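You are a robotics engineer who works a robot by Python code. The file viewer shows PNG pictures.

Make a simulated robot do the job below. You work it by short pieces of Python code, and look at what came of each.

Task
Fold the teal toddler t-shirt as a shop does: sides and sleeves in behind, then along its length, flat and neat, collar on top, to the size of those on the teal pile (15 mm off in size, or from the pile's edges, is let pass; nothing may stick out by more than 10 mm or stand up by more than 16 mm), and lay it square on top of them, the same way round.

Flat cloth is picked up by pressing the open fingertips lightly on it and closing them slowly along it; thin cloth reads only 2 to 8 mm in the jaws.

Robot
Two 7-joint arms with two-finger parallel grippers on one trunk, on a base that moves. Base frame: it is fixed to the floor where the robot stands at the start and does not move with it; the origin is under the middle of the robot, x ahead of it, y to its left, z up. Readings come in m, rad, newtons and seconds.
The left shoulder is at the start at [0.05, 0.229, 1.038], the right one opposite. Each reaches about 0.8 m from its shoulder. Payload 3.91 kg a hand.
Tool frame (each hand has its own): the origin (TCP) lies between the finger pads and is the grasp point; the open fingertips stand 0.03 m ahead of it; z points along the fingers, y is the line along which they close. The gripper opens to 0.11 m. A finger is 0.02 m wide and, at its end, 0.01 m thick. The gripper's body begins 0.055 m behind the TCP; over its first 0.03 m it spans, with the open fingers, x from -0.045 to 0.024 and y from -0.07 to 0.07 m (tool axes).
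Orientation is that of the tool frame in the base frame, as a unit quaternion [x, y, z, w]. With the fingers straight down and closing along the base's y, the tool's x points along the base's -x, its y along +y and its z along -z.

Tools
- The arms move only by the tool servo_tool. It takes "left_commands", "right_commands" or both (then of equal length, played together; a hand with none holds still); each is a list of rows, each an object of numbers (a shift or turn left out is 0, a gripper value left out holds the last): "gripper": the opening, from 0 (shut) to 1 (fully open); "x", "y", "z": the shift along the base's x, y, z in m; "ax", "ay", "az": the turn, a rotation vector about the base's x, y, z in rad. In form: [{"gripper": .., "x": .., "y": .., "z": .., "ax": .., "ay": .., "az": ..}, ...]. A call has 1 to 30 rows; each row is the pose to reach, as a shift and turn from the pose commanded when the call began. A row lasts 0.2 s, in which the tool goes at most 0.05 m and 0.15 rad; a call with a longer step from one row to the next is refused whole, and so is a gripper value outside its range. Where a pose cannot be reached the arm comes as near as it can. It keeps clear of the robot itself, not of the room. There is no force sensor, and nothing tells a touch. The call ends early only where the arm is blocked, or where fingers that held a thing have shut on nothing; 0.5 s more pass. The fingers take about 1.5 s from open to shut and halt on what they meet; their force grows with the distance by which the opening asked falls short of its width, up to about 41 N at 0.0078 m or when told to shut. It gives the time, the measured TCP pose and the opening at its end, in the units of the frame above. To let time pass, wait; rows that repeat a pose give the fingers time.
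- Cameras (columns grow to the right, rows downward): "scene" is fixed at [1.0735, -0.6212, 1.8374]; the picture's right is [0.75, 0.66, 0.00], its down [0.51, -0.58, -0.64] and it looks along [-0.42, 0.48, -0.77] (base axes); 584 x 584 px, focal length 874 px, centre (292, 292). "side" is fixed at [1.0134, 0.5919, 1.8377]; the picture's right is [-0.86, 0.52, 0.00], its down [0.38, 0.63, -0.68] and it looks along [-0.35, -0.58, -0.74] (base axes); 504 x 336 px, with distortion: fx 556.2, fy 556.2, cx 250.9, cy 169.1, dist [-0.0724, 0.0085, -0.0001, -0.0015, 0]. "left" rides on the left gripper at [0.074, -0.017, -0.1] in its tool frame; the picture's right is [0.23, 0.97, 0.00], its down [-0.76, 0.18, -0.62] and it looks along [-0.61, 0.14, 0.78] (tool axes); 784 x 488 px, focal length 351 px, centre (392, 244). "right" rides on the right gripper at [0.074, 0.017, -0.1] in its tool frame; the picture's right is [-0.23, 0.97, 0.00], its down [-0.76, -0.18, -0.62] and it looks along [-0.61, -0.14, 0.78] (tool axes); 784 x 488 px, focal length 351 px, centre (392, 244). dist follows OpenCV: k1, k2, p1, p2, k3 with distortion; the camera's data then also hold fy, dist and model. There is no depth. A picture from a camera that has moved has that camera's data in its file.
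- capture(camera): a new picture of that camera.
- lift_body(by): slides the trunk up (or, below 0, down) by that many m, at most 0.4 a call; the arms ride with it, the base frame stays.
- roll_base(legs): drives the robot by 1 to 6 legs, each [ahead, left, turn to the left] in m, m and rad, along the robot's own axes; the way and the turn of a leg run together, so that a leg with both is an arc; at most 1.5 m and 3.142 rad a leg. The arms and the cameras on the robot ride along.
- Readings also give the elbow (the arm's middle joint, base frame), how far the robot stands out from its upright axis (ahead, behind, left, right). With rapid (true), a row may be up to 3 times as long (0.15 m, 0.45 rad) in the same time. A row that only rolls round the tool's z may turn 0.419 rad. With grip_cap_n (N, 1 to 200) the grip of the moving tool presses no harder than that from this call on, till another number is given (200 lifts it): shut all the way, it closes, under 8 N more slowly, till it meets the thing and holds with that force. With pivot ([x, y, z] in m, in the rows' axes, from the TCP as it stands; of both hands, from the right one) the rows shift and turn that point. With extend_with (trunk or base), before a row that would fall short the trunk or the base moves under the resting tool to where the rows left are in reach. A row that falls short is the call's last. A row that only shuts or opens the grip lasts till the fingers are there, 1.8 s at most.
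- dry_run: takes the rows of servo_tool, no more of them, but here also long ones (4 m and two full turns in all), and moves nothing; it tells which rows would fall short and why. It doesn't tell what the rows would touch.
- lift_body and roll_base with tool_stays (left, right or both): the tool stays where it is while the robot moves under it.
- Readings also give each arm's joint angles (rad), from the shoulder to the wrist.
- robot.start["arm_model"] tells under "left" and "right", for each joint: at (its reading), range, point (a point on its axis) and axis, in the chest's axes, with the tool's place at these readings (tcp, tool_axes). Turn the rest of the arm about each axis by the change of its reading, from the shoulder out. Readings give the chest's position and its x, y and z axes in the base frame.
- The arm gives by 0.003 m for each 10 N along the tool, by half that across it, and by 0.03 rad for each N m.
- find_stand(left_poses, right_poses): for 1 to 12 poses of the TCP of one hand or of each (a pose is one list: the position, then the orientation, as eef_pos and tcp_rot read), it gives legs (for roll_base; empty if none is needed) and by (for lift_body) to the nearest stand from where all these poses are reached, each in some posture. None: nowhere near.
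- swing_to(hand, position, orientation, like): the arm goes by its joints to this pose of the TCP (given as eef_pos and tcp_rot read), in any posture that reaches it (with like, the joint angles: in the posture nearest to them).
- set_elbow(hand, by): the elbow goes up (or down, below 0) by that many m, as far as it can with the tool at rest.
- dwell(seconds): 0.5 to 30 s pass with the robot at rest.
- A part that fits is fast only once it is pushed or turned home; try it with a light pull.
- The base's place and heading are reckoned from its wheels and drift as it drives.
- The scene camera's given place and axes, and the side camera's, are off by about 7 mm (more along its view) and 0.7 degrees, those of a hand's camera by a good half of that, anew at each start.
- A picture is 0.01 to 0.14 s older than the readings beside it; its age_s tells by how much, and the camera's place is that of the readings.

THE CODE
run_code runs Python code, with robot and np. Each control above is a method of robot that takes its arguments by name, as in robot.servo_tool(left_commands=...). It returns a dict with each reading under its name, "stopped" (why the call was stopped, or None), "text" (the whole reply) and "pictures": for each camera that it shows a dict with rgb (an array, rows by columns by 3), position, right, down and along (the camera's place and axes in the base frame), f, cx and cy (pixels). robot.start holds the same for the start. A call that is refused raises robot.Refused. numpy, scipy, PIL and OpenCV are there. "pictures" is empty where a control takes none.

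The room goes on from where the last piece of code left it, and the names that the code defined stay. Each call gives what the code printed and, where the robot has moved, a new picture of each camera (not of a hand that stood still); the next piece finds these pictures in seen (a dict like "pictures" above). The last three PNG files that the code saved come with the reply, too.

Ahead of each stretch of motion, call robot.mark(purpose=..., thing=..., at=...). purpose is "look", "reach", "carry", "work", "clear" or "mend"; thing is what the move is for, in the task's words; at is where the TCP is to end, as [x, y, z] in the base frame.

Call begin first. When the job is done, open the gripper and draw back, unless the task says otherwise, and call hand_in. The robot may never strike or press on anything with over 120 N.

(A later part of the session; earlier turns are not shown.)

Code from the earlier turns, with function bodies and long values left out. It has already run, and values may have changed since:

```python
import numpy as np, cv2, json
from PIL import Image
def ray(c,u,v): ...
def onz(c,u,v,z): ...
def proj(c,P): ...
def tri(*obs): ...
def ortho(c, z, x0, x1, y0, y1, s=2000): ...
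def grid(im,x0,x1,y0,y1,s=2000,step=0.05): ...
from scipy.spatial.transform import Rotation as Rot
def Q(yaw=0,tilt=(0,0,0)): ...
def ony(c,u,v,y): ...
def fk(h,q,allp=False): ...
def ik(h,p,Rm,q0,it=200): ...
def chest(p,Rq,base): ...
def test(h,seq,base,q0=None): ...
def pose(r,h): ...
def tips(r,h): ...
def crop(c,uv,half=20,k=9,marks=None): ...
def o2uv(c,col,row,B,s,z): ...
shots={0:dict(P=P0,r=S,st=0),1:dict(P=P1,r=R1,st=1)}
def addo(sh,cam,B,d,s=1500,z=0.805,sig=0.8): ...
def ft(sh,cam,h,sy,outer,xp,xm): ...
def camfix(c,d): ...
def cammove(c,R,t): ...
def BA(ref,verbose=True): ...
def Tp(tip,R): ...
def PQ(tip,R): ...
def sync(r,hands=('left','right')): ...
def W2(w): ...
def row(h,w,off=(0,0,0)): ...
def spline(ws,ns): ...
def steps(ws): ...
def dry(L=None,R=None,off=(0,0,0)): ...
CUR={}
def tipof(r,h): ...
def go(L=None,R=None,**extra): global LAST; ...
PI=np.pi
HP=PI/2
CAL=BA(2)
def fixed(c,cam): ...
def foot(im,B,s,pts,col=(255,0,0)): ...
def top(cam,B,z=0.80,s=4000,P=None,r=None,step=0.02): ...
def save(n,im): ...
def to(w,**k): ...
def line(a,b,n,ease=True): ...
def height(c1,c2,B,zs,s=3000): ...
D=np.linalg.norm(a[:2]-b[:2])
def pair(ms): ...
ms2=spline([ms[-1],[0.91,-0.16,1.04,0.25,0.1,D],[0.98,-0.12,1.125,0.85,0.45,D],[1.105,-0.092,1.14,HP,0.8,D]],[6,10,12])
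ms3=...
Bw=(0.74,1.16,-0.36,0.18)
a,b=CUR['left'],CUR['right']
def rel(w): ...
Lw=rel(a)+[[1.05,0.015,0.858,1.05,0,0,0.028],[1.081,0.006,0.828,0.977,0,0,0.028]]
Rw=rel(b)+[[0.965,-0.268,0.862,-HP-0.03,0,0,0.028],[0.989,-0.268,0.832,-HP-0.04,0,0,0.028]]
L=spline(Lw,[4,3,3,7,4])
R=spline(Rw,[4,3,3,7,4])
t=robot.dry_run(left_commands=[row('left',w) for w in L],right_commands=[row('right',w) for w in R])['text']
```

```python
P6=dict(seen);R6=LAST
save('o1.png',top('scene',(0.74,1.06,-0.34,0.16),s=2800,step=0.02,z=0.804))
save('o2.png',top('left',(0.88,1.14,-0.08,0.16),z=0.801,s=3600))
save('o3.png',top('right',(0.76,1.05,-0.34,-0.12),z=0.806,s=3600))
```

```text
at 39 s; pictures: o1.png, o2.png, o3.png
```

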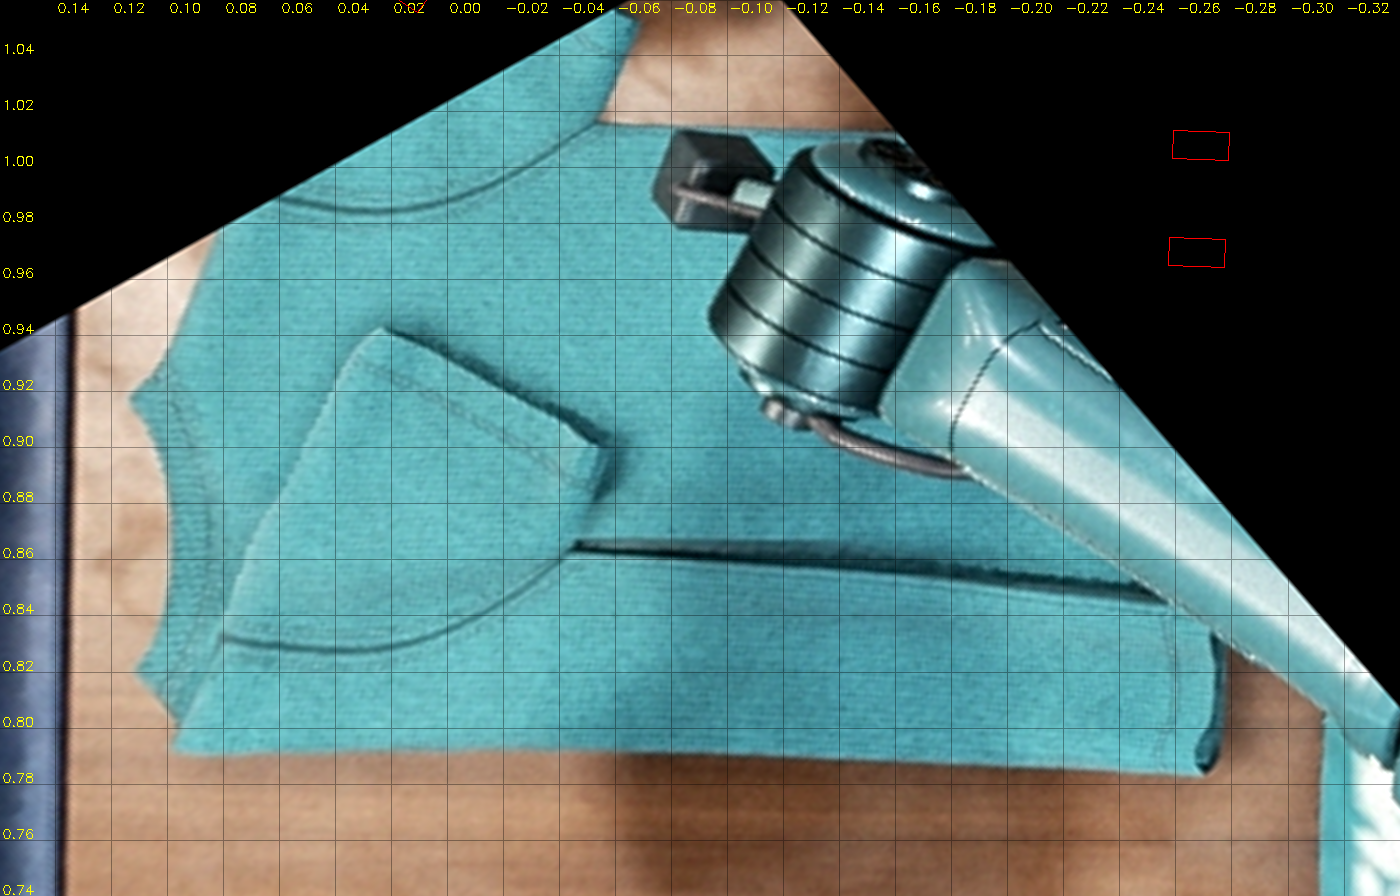

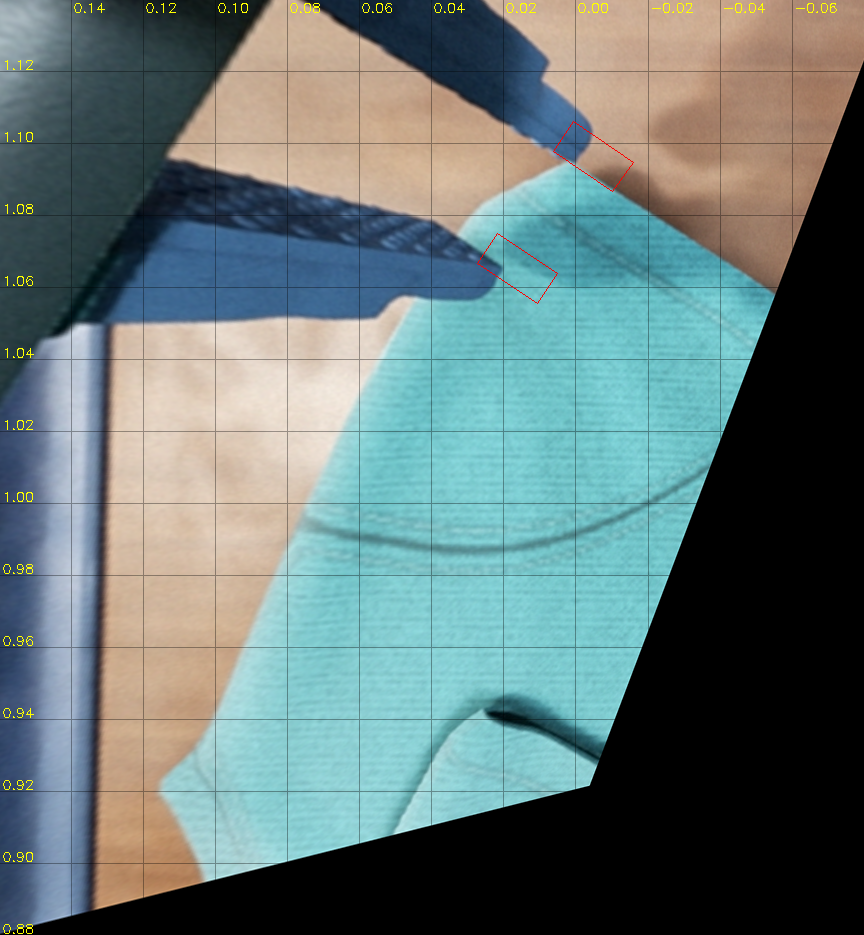

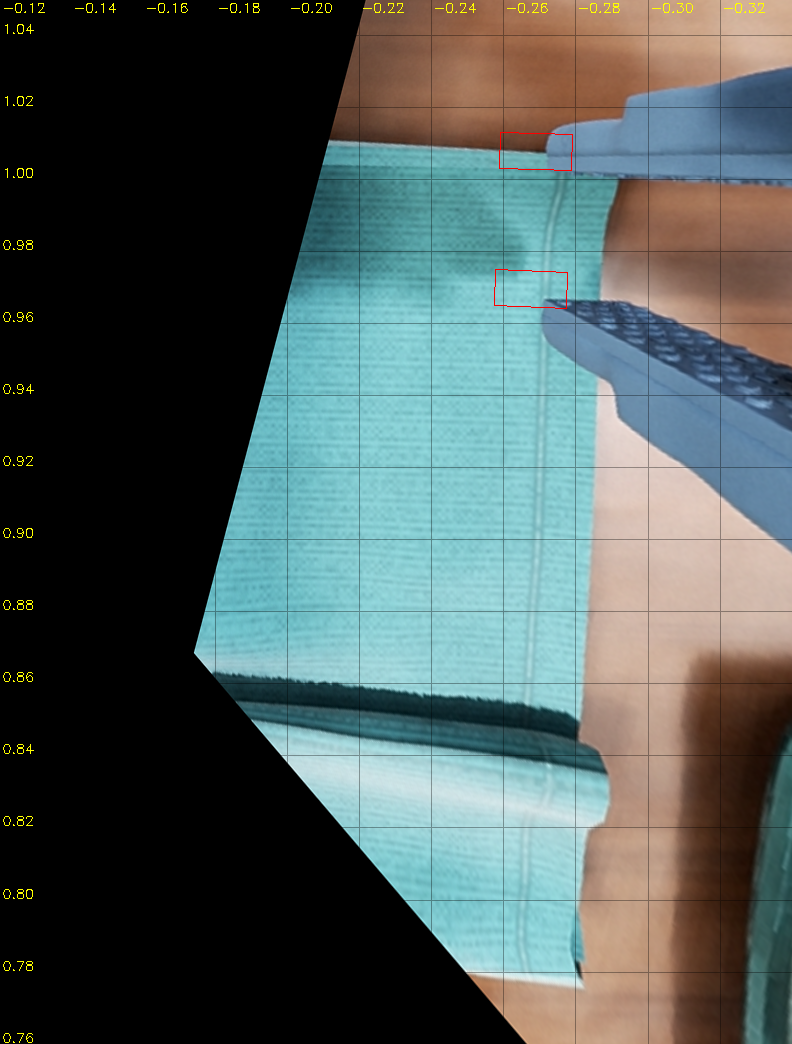

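```python
robot.mark(purpose="reach",thing="teal toddler t-shirt",at=[1.071,-0.002,0.826])
L=spline([CUR['left'],to(CUR['left'],x=1.0715,y=-0.0015,z=0.813),to(CUR['left'],x=1.071,y=-0.002,z=0.7955)],[3,3])
R=spline([CUR['right'],to(CUR['right'],x=0.9905,y=-0.2735,z=0.817),to(CUR['right'],x=0.9905,y=-0.274,z=0.799)],[3,3])
r=go(L,R)
```

```text
left tip [ 1.0713 -0.0026  0.797 ] err mm [ 0.4 -0.6  1.5] rot [-0.001  0.002 -0.   ] w 0.0275 q [1.707, 0.559, -1.946, 1.018, -1.307, 1.379, -1.756] elbow [0.7931, 0.098, 1.0691]
right tip [ 0.9909 -0.2744  0.8011] err mm [ 0.4 -0.4  2.1] rot [-0.001  0.001  0.006] w 0.0282 q [1.752, 0.093, -1.927, 1.211, -1.272, 1.328, -0.485] elbow [0.83, -0.5181, 1.0881]
t 40.4 chest [0.4723, -0.2801, 1.0391]
at 40 s; pictures: scene, right, left, side
```

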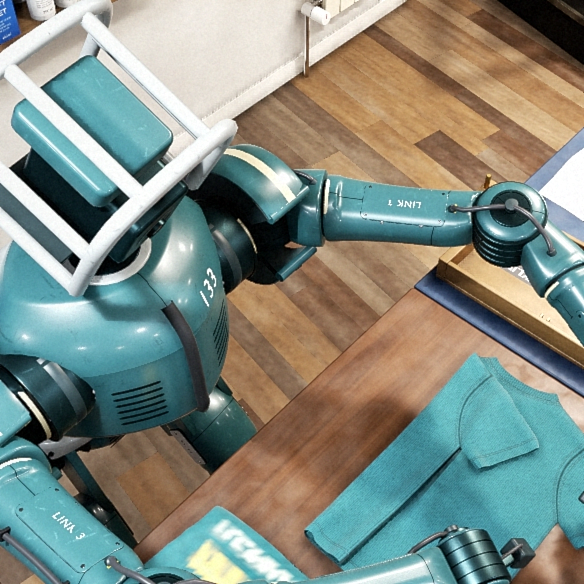

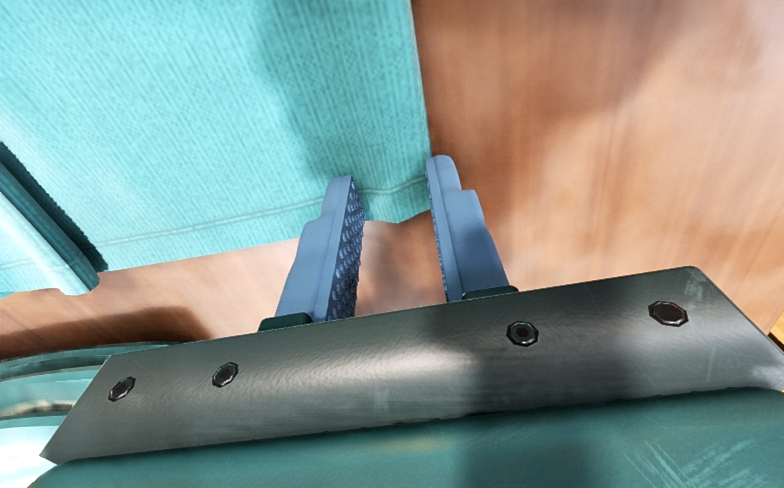

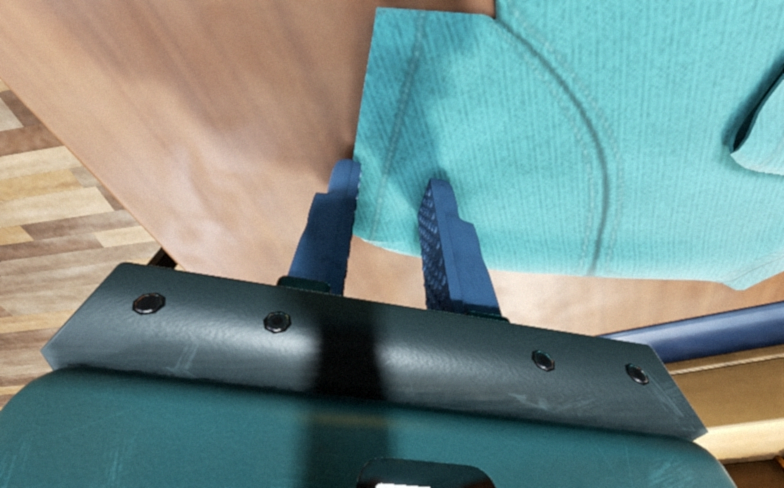

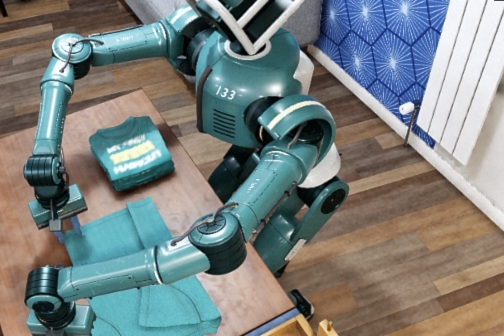

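```python
a,b=CUR['left'],CUR['right']
L=np.vstack([line(a,to(a,x=a[0]-0.0100,y=a[1]+0.0066,g=0.003),8,False),[to(a,x=a[0]-0.0100,y=a[1]+0.0066,g=0)]])
R=np.vstack([line(b,to(b,x=b[0]-0.012,y=b[1]+0.0005,g=0.003),8,False),[to(b,x=b[0]-0.012,y=b[1]+0.0005,g=0)]])
robot.mark(purpose="reach",thing="teal toddler t-shirt",at=[1.061,0.005,0.826])
r=go(L,R)
```

```text
left tip [1.0617 0.0035 0.7974] err mm [ 0.5 -1.1  1.9] rot [-0.001 -0.007 -0.   ] w 0.0043 q [1.723, 0.607, -1.951, 1.098, -1.325, 1.363, -1.726] elbow [0.785, 0.1119, 1.0721]
right tip [ 0.9792 -0.2737  0.801 ] err mm [ 0.6 -0.2  2. ] rot [ 0.001 -0.004  0.   ] w 0.0026 q [1.765, 0.113, -1.929, 1.283, -1.283, 1.311, -0.433] elbow [0.829, -0.525, 1.092]
t 47.3 chest [0.4724, -0.2801, 1.0389]
at 47 s; pictures: scene, right, left, side
```

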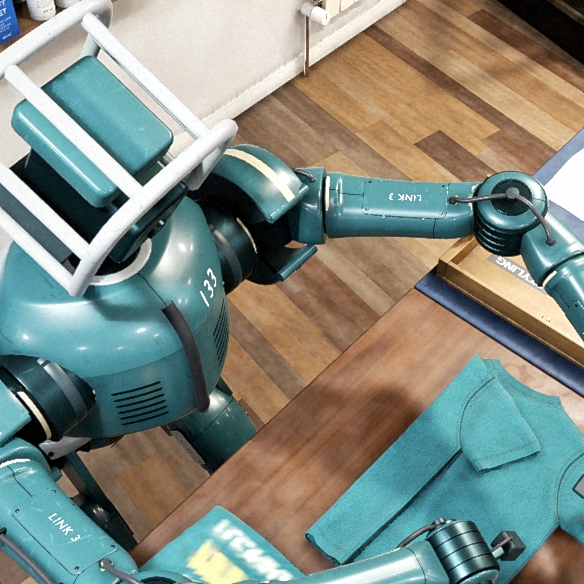

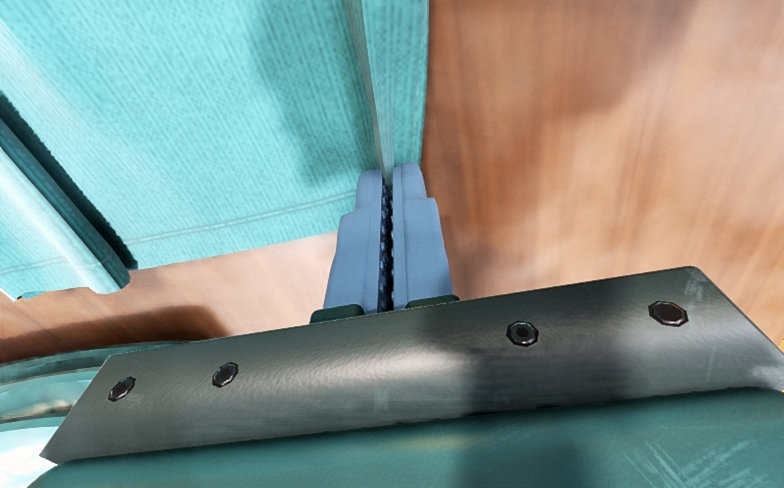

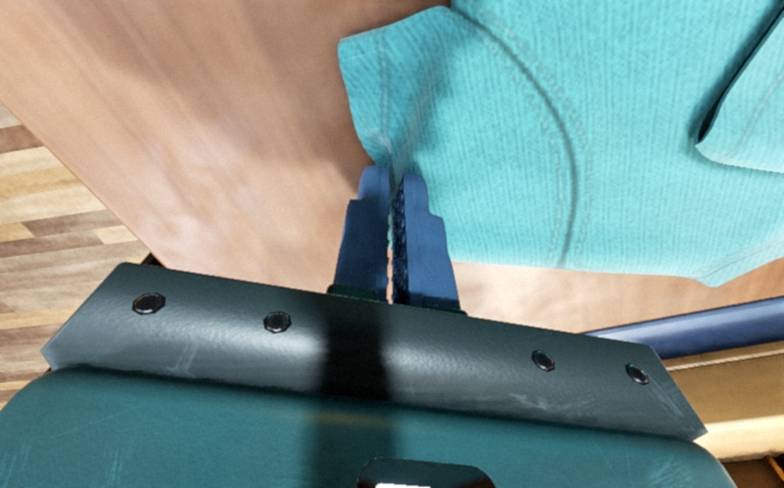

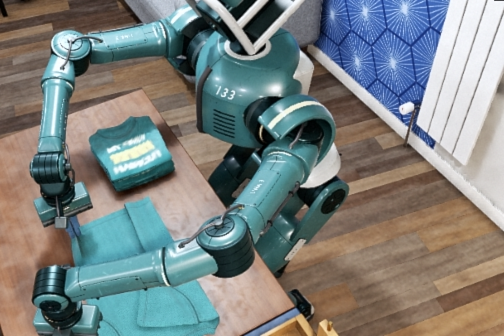

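```python
P7=dict(seen);R7=LAST
save('o1.png',top('scene',(0.74,1.06,-0.34,0.16),s=2800,step=0.02,z=0.804))
save('o2.png',np.array(Image.fromarray(seen['right']['rgb'][0:280,250:500]).resize((1000,1120),Image.BICUBIC)))
save('o3.png',top('side',(0.74,1.12,-0.34,0.0),s=2800,step=0.02,z=0.804))
```

```text
at 47 s; pictures: o1.png, o2.png, o3.png
```

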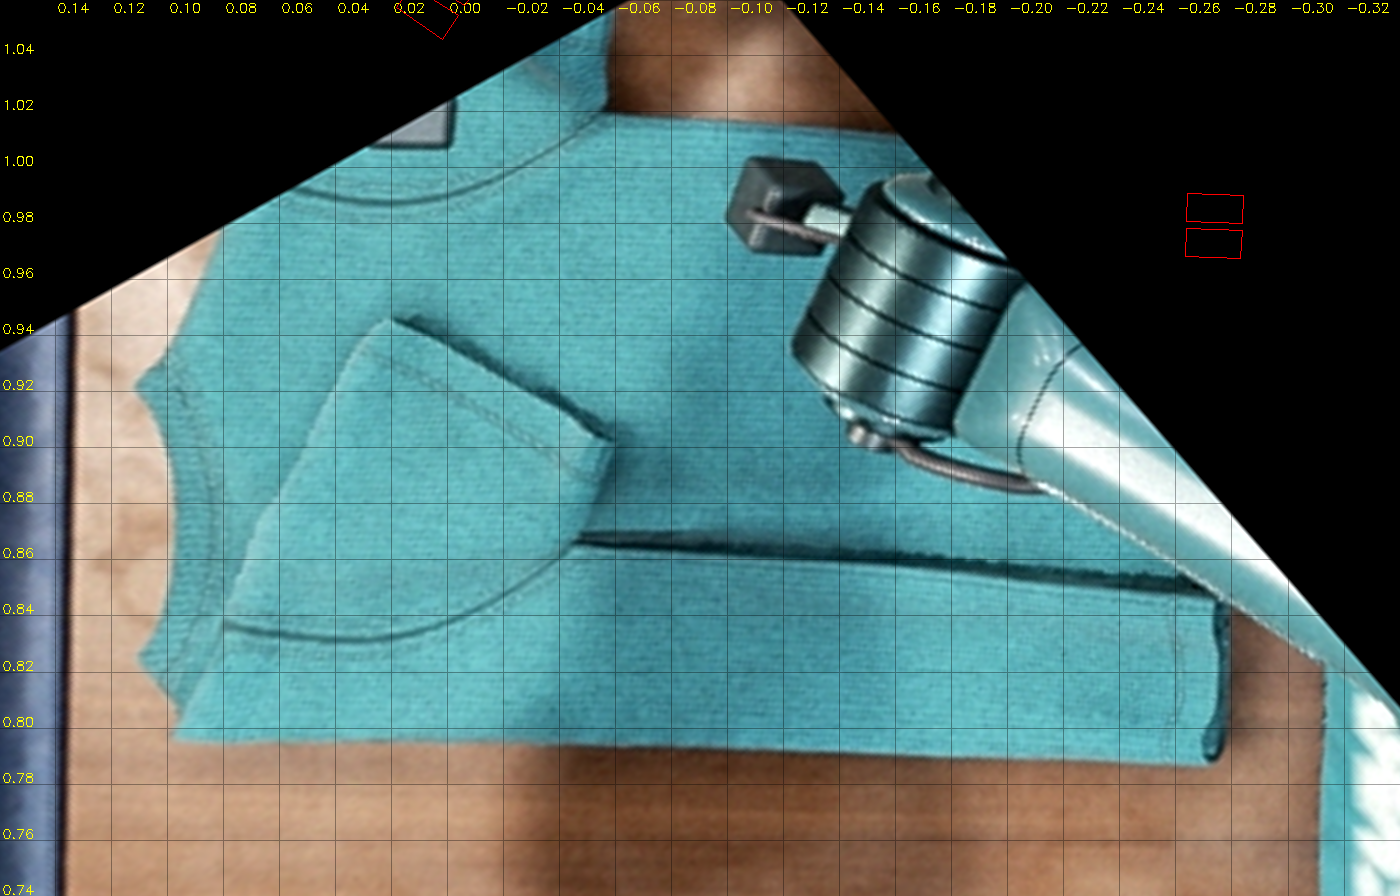

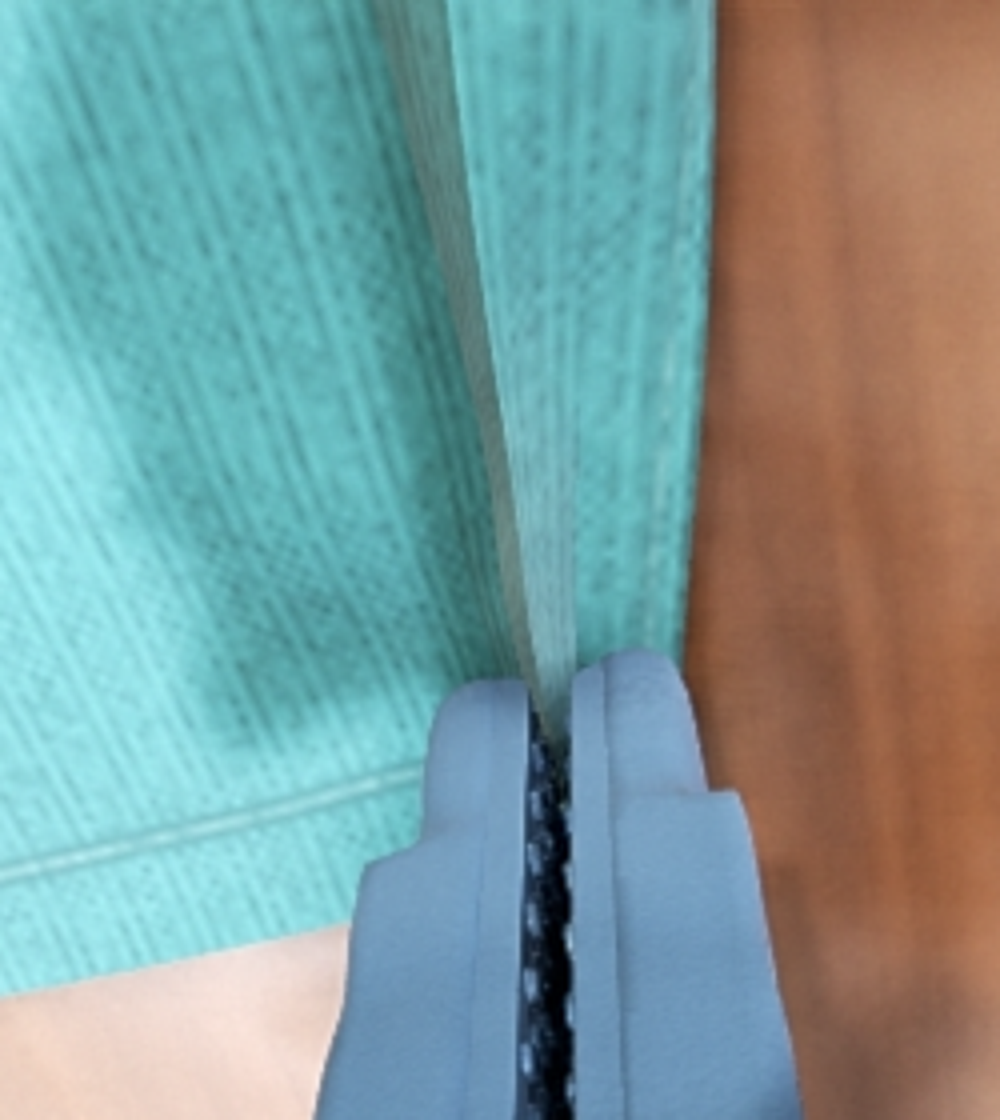

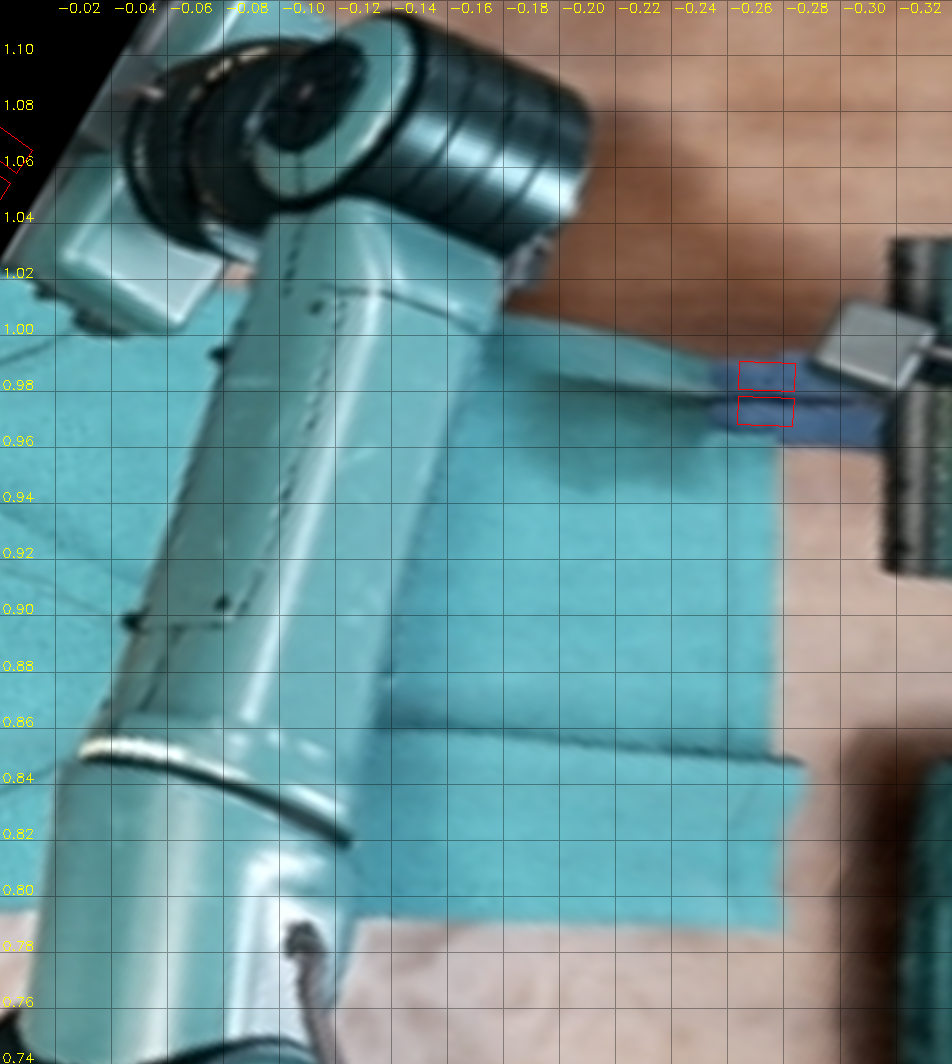

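```python
a,b=CUR['left'],CUR['right']
n=20; t=np.arange(1,n+1)/n; t=0.6*t+0.4*(3*t**2-2*t**3); s=PI*t; c=(1-np.cos(s))/2
def arc(a,e,H):
    W=a+c[:,None]*(np.array(e)-a); W[:,2]=a[2]+t*(e[2]-a[2])+H*np.sin(s); return W
eL=[0.866,0.012,0.822,2.07,0.225,-0.39,0]; eR=[0.922,-0.272,0.820,-HP-0.04,0,-0.7,0]
L=arc(a,eL,0.076);R=arc(b,eR,0.020)
L[:,3]=a[3]+t*(eL[3]-a[3]); R[:,5]=-0.7*t**1.5
print(steps([a,*L]),steps([b,*R]))
tx=robot.dry_run(left_commands=[row('left',w) for w in L],right_commands=[row('right',w) for w in R])['text'];print(tx)
if 'every row' in tx:
    robot.mark(purpose="work",thing="teal toddler t-shirt",at=[0.855,0.005,0.849])
    r=go(L,R)
```

```text
(np.float64(0.01949543827730065), 0.0778423410463742) (np.float64(0.0066787456764723285), 0.04964802645641482)
every row is in reach
left tip [0.866  0.0119 0.8216] err mm [ 0.  -0.1 -0.3] rot [-0.002  0.002 -0.001] w 0.0041 q [2.046, 1.147, -2.171, 2.386, -2.007, 1.401, 0.201] elbow [0.654, 0.2248, 1.0929]
right tip [ 0.9225 -0.2723  0.8202] err mm [ 0.5 -0.3  0.2] rot [-0.    -0.    -0.002] w 0.0024 q [2.039, 0.066, -2.143, 2.042, -2.077, 1.185, 0.618] elbow [0.805, -0.5119, 1.1679]
t 51.9 chest [0.4729, -0.2799, 1.0379]
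at 52 s; pictures: scene, right, left, side
```

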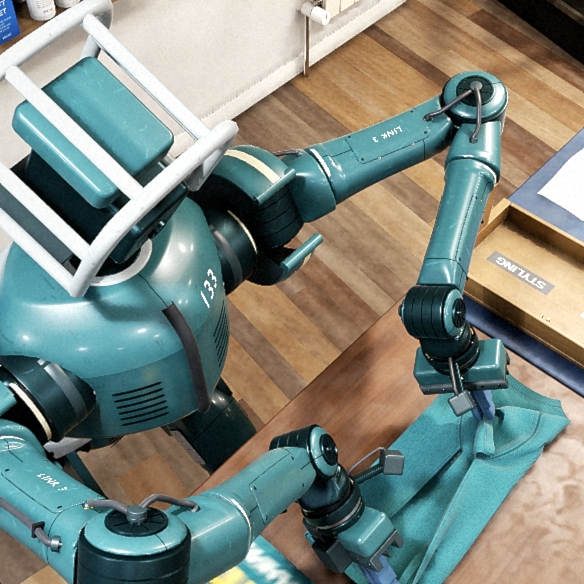

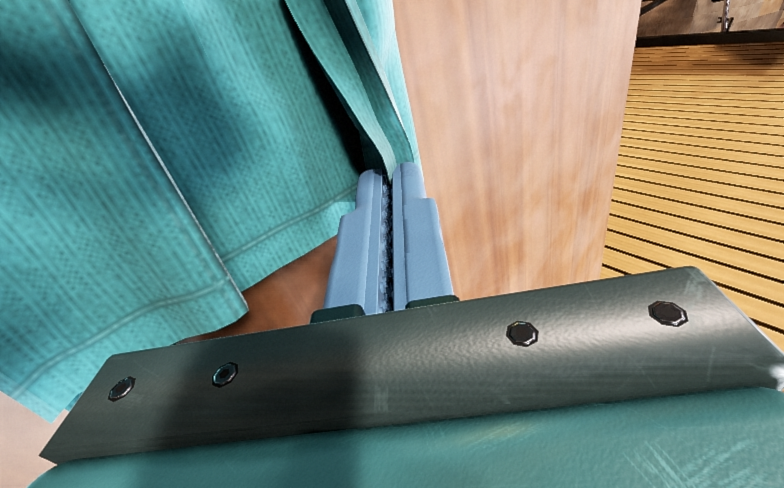

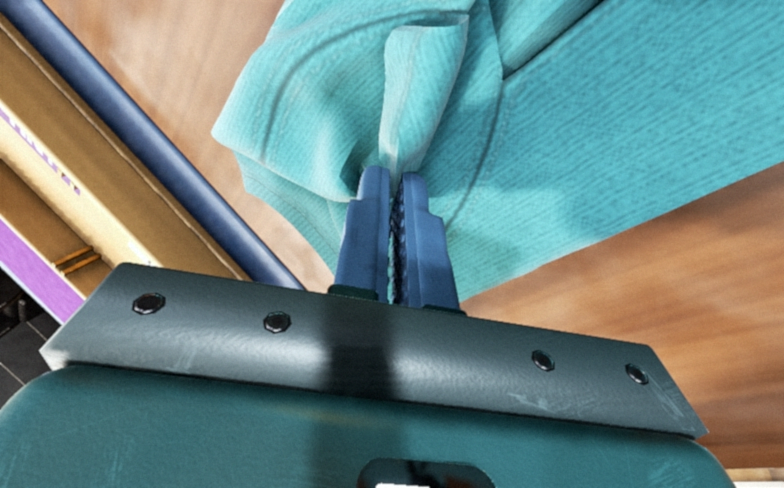

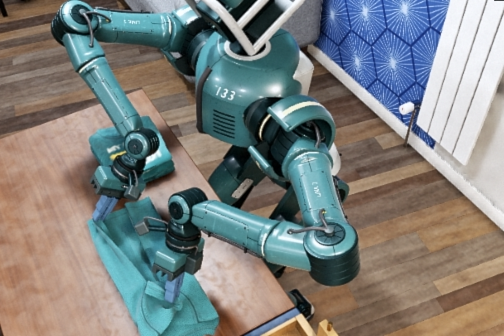

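```python
P8=dict(seen);R8=LAST
Bs=(0.74,1.02,-0.34,0.16)
save('o1.png',top('scene',Bs,s=2800,step=0.02,z=0.806))
save('o2.png',top('side',Bs,s=2800,step=0.02,z=0.806))
save('o3.png',np.array(Image.fromarray(seen['scene']['rgb'][344:584,344:584]).resize((1080,1080),Image.BICUBIC)))
```

```text
at 52 s; pictures: o1.png, o2.png, o3.png
```

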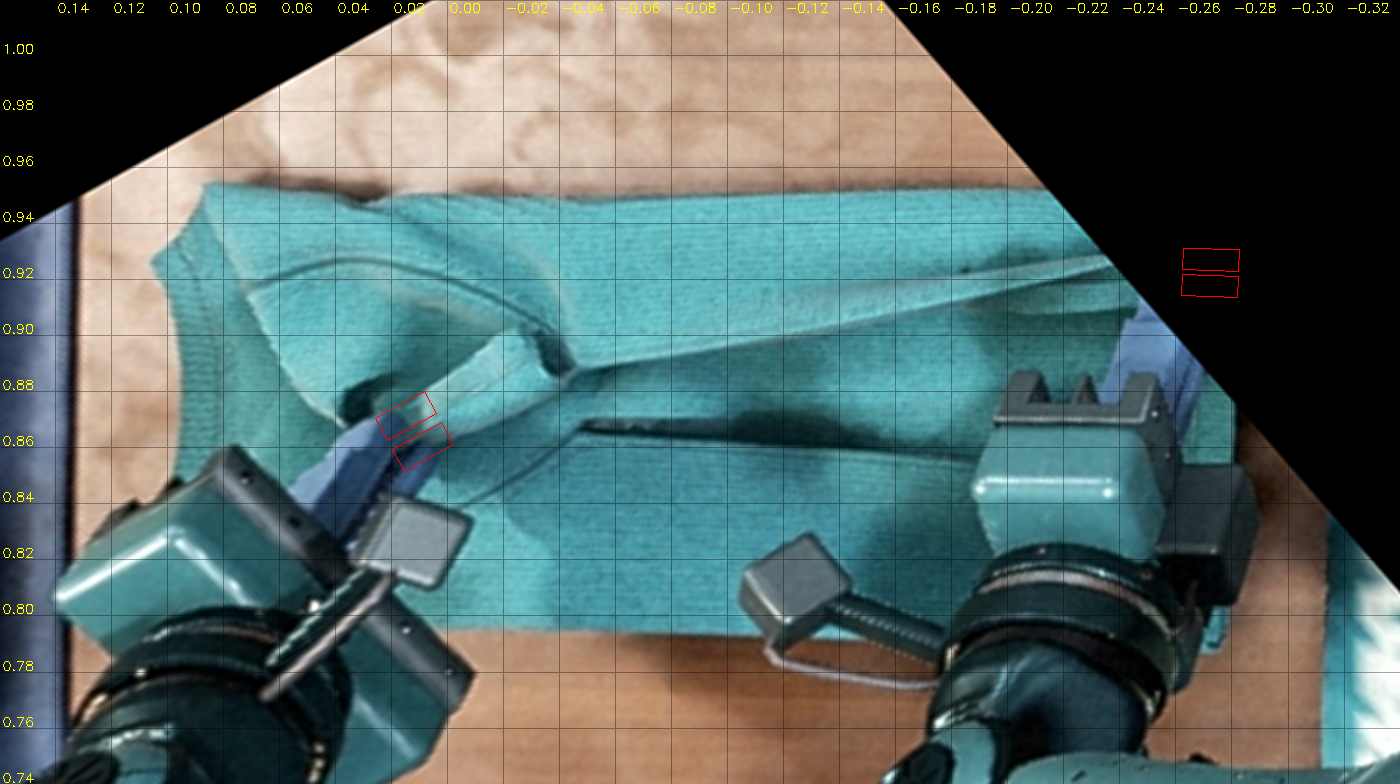

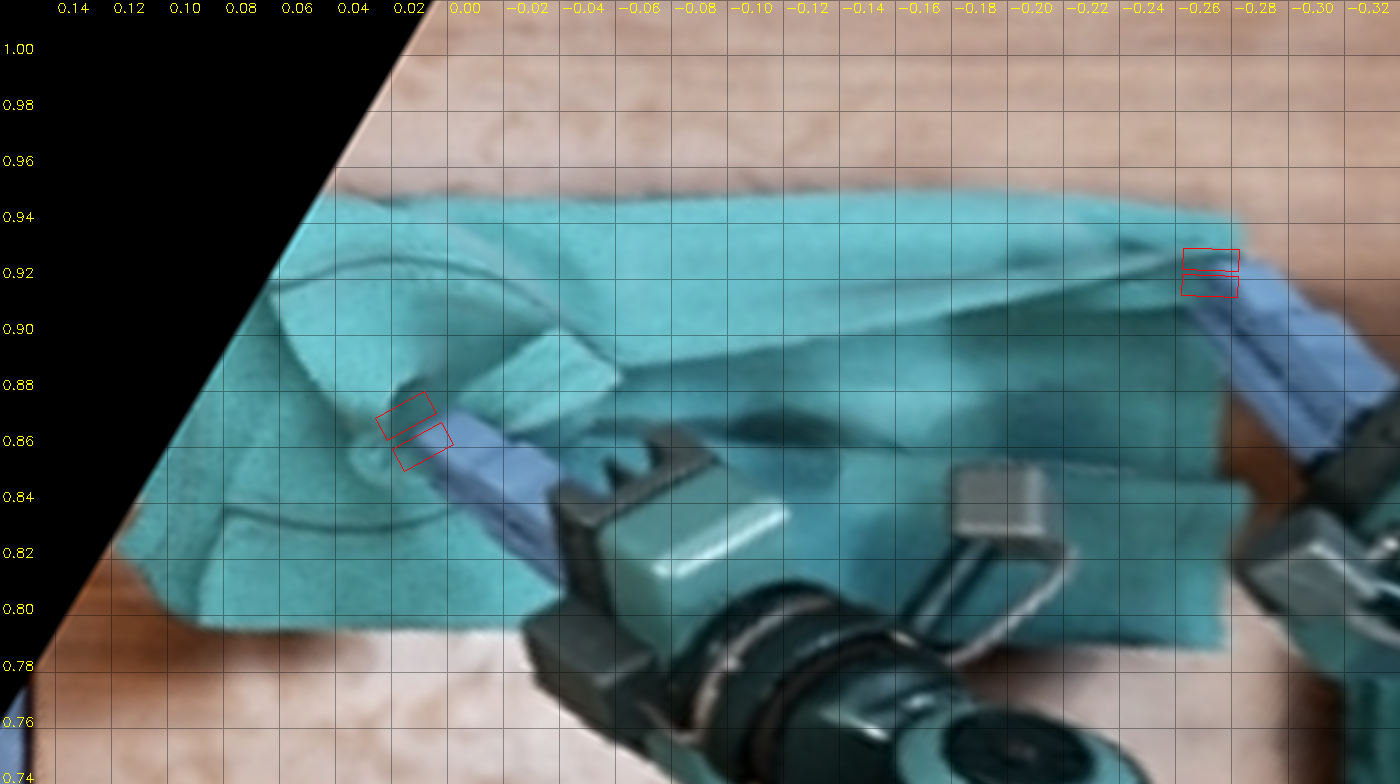

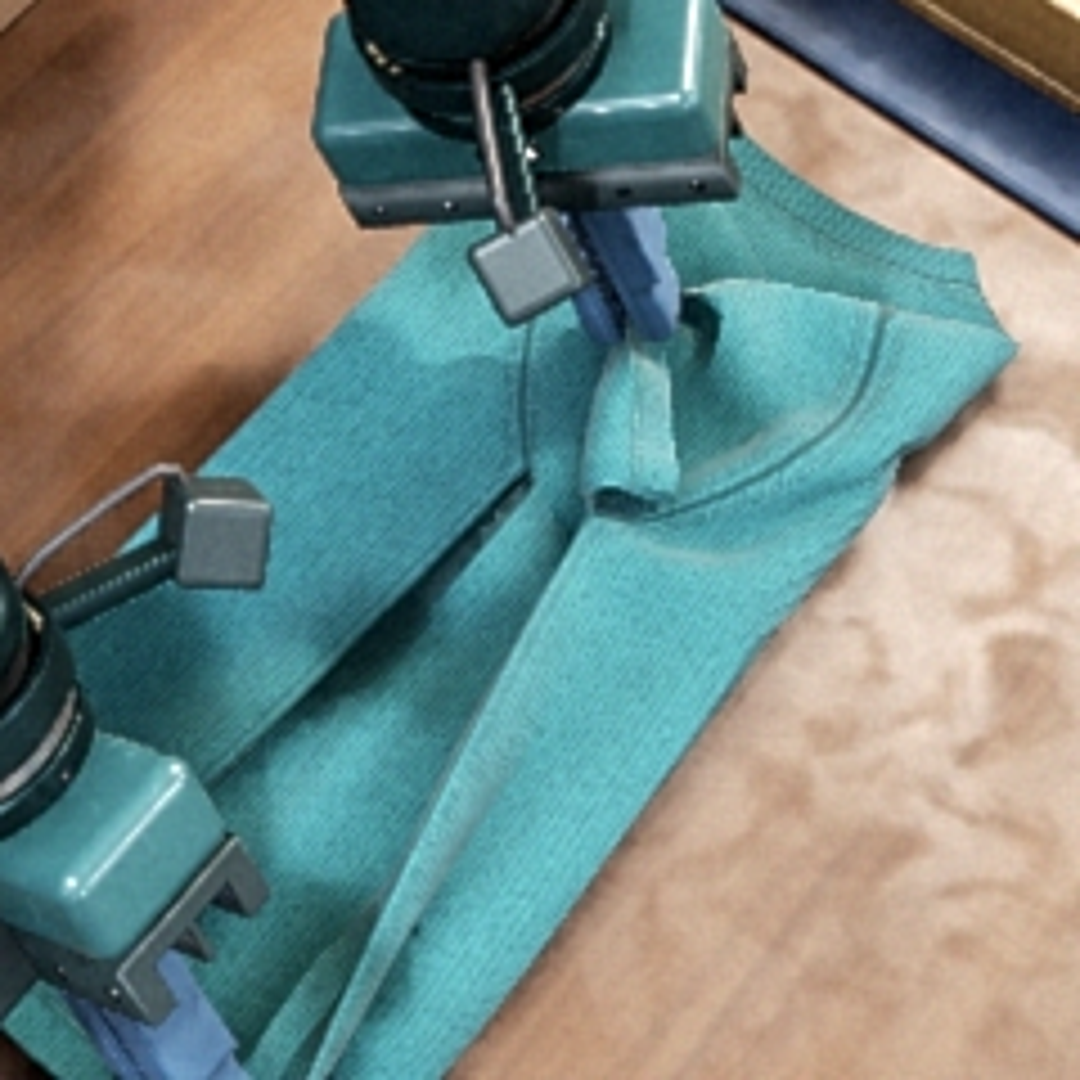

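```python
def calcam(sh,cam):
    c=camfix(shots[sh]['P'][cam],CAL[cam])
    if cam in('left','right'):
        s=shots[sh]; p,_=pose(s['r'],cam); d=CAL[(sh,cam)]+CAL[('h',cam)]; o=CAL[('st',s['st'])]
        Ra=Rot.from_rotvec(d[3:]); t1=p+d[:3]-Ra.apply(p); Rb=Rot.from_rotvec([0,0,o[2]]); c0=np.array(s['r']['chest position'])
        c=cammove(c,Rb*Ra,Rb.apply(t1-c0)+c0+[o[0],o[1],0])
    return c
zs=np.arange(0.835,0.875,0.001)
for Bq in[(0.72,0.84,-0.45,-0.34),(0.72,0.78,-0.42,-0.335),(0.78,0.84,-0.45,-0.34)]:
    print(height(calcam(1,'right'),calcam(0,'side'),Bq,zs,s=1000))
print(height(calcam(1,'right'),calcam(0,'scene'),(0.71,0.75,-0.39,-0.335),zs,s=1500))
Bp=(0.65,0.88,-0.55,-0.29)
ims=[grid(ortho(calcam(*k),0.852,*Bp,s=2700),*Bp,s=2700,step=0.02) for k in[(1,'right'),(0,'side'),(0,'scene'),(2,'right')]]
save('o1.png',np.vstack([np.hstack(ims[:2]),np.hstack(ims[2:])]))
```

```text
(np.float64(0.852), np.float32(0.7807447))
(np.float64(0.851), np.float32(0.68566626))
(np.float64(0.853), np.float32(0.84541357))
(np.float64(0.858), np.float32(0.89040524))
at 52 s; pictures: o1.png
```

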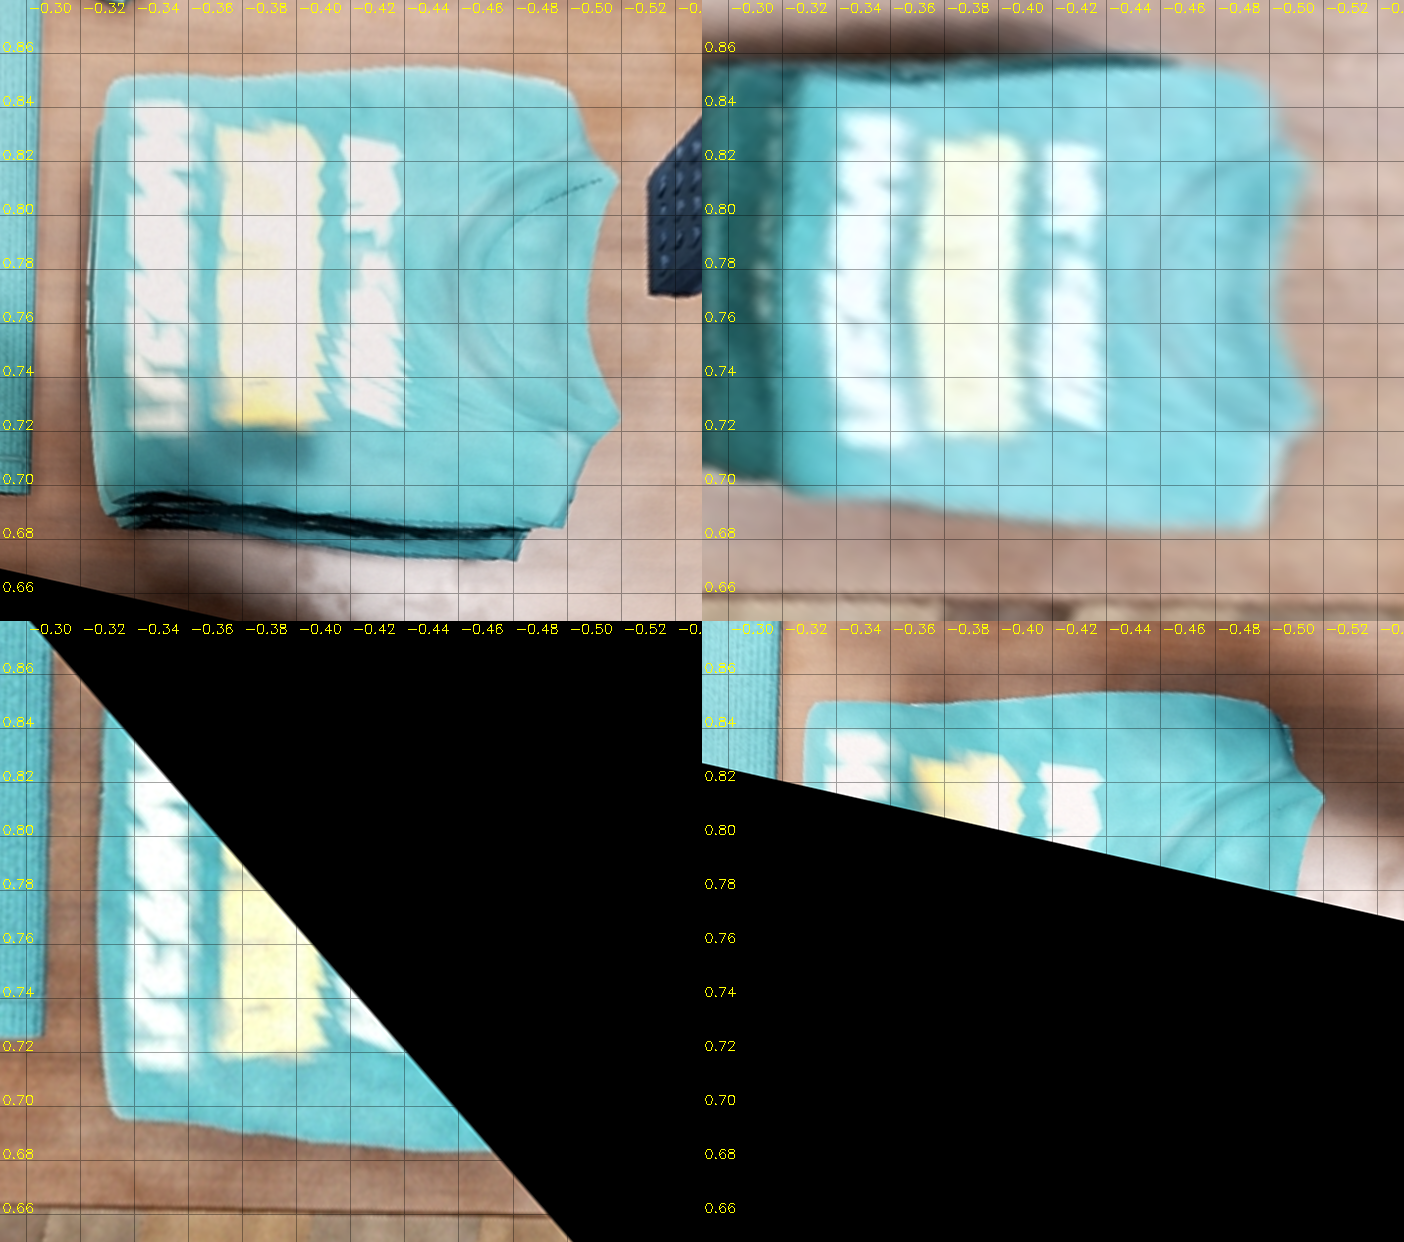

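```python
a,b=CUR['left'],CUR['right']
L=spline([a,to(a,x=0.888,y=0.011,z=0.853),to(a,x=0.930,y=0.009,z=0.862,yaw=1.9),to(a,x=0.905,y=0.010,z=0.846,yaw=1.97,rx=0.24,ry=-0.46),to(a,x=0.878,y=0.011,z=0.829,yaw=2.03,rx=0.25,ry=-0.5)],[3,4,3,4])
R=spline([b,to(b,x=0.928,z=0.823),to(b,x=0.938,z=0.825),to(b,x=0.932,z=0.823),to(b,x=0.925,z=0.821)],[3,4,3,4])
tx=robot.dry_run(left_commands=[row('left',w) for w in L],right_commands=[row('right',w) for w in R])['text'];print(tx)
if 'every row' in tx:
    robot.mark(purpose="work",thing="teal toddler t-shirt",at=[0.864,0.004,0.854])
    r=go(L,R)
    seen2={k:robot.capture(camera=k)['pictures'][k] for k in['scene','side']}
    save('o1.png',np.vstack([top('scene',Bs,s=2800,step=0.02,z=0.806,P=seen2),top('side',Bs,s=2800,step=0.02,z=0.806,P=seen2)]))
```

```text
every row is in reach
left tip [0.8781 0.0111 0.8283] err mm [ 0.1  0.1 -0.7] rot [-0.003 -0.     0.002] w 0.0041 q [1.991, 1.152, -2.136, 2.421, -2.155, 1.424, 0.225] elbow [0.6549, 0.226, 1.087]
right tip [ 0.9256 -0.2725  0.8209] err mm [ 0.6 -0.5 -0.1] rot [-0.    -0.    -0.002] w 0.0024 q [2.044, 0.063, -2.154, 2.033, -2.075, 1.171, 0.614] elbow [0.8052, -0.511, 1.1709]
t 55.2 chest [0.473, -0.28, 1.0395]
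at 55 s; pictures: scene, right, left, side, o1.png
```

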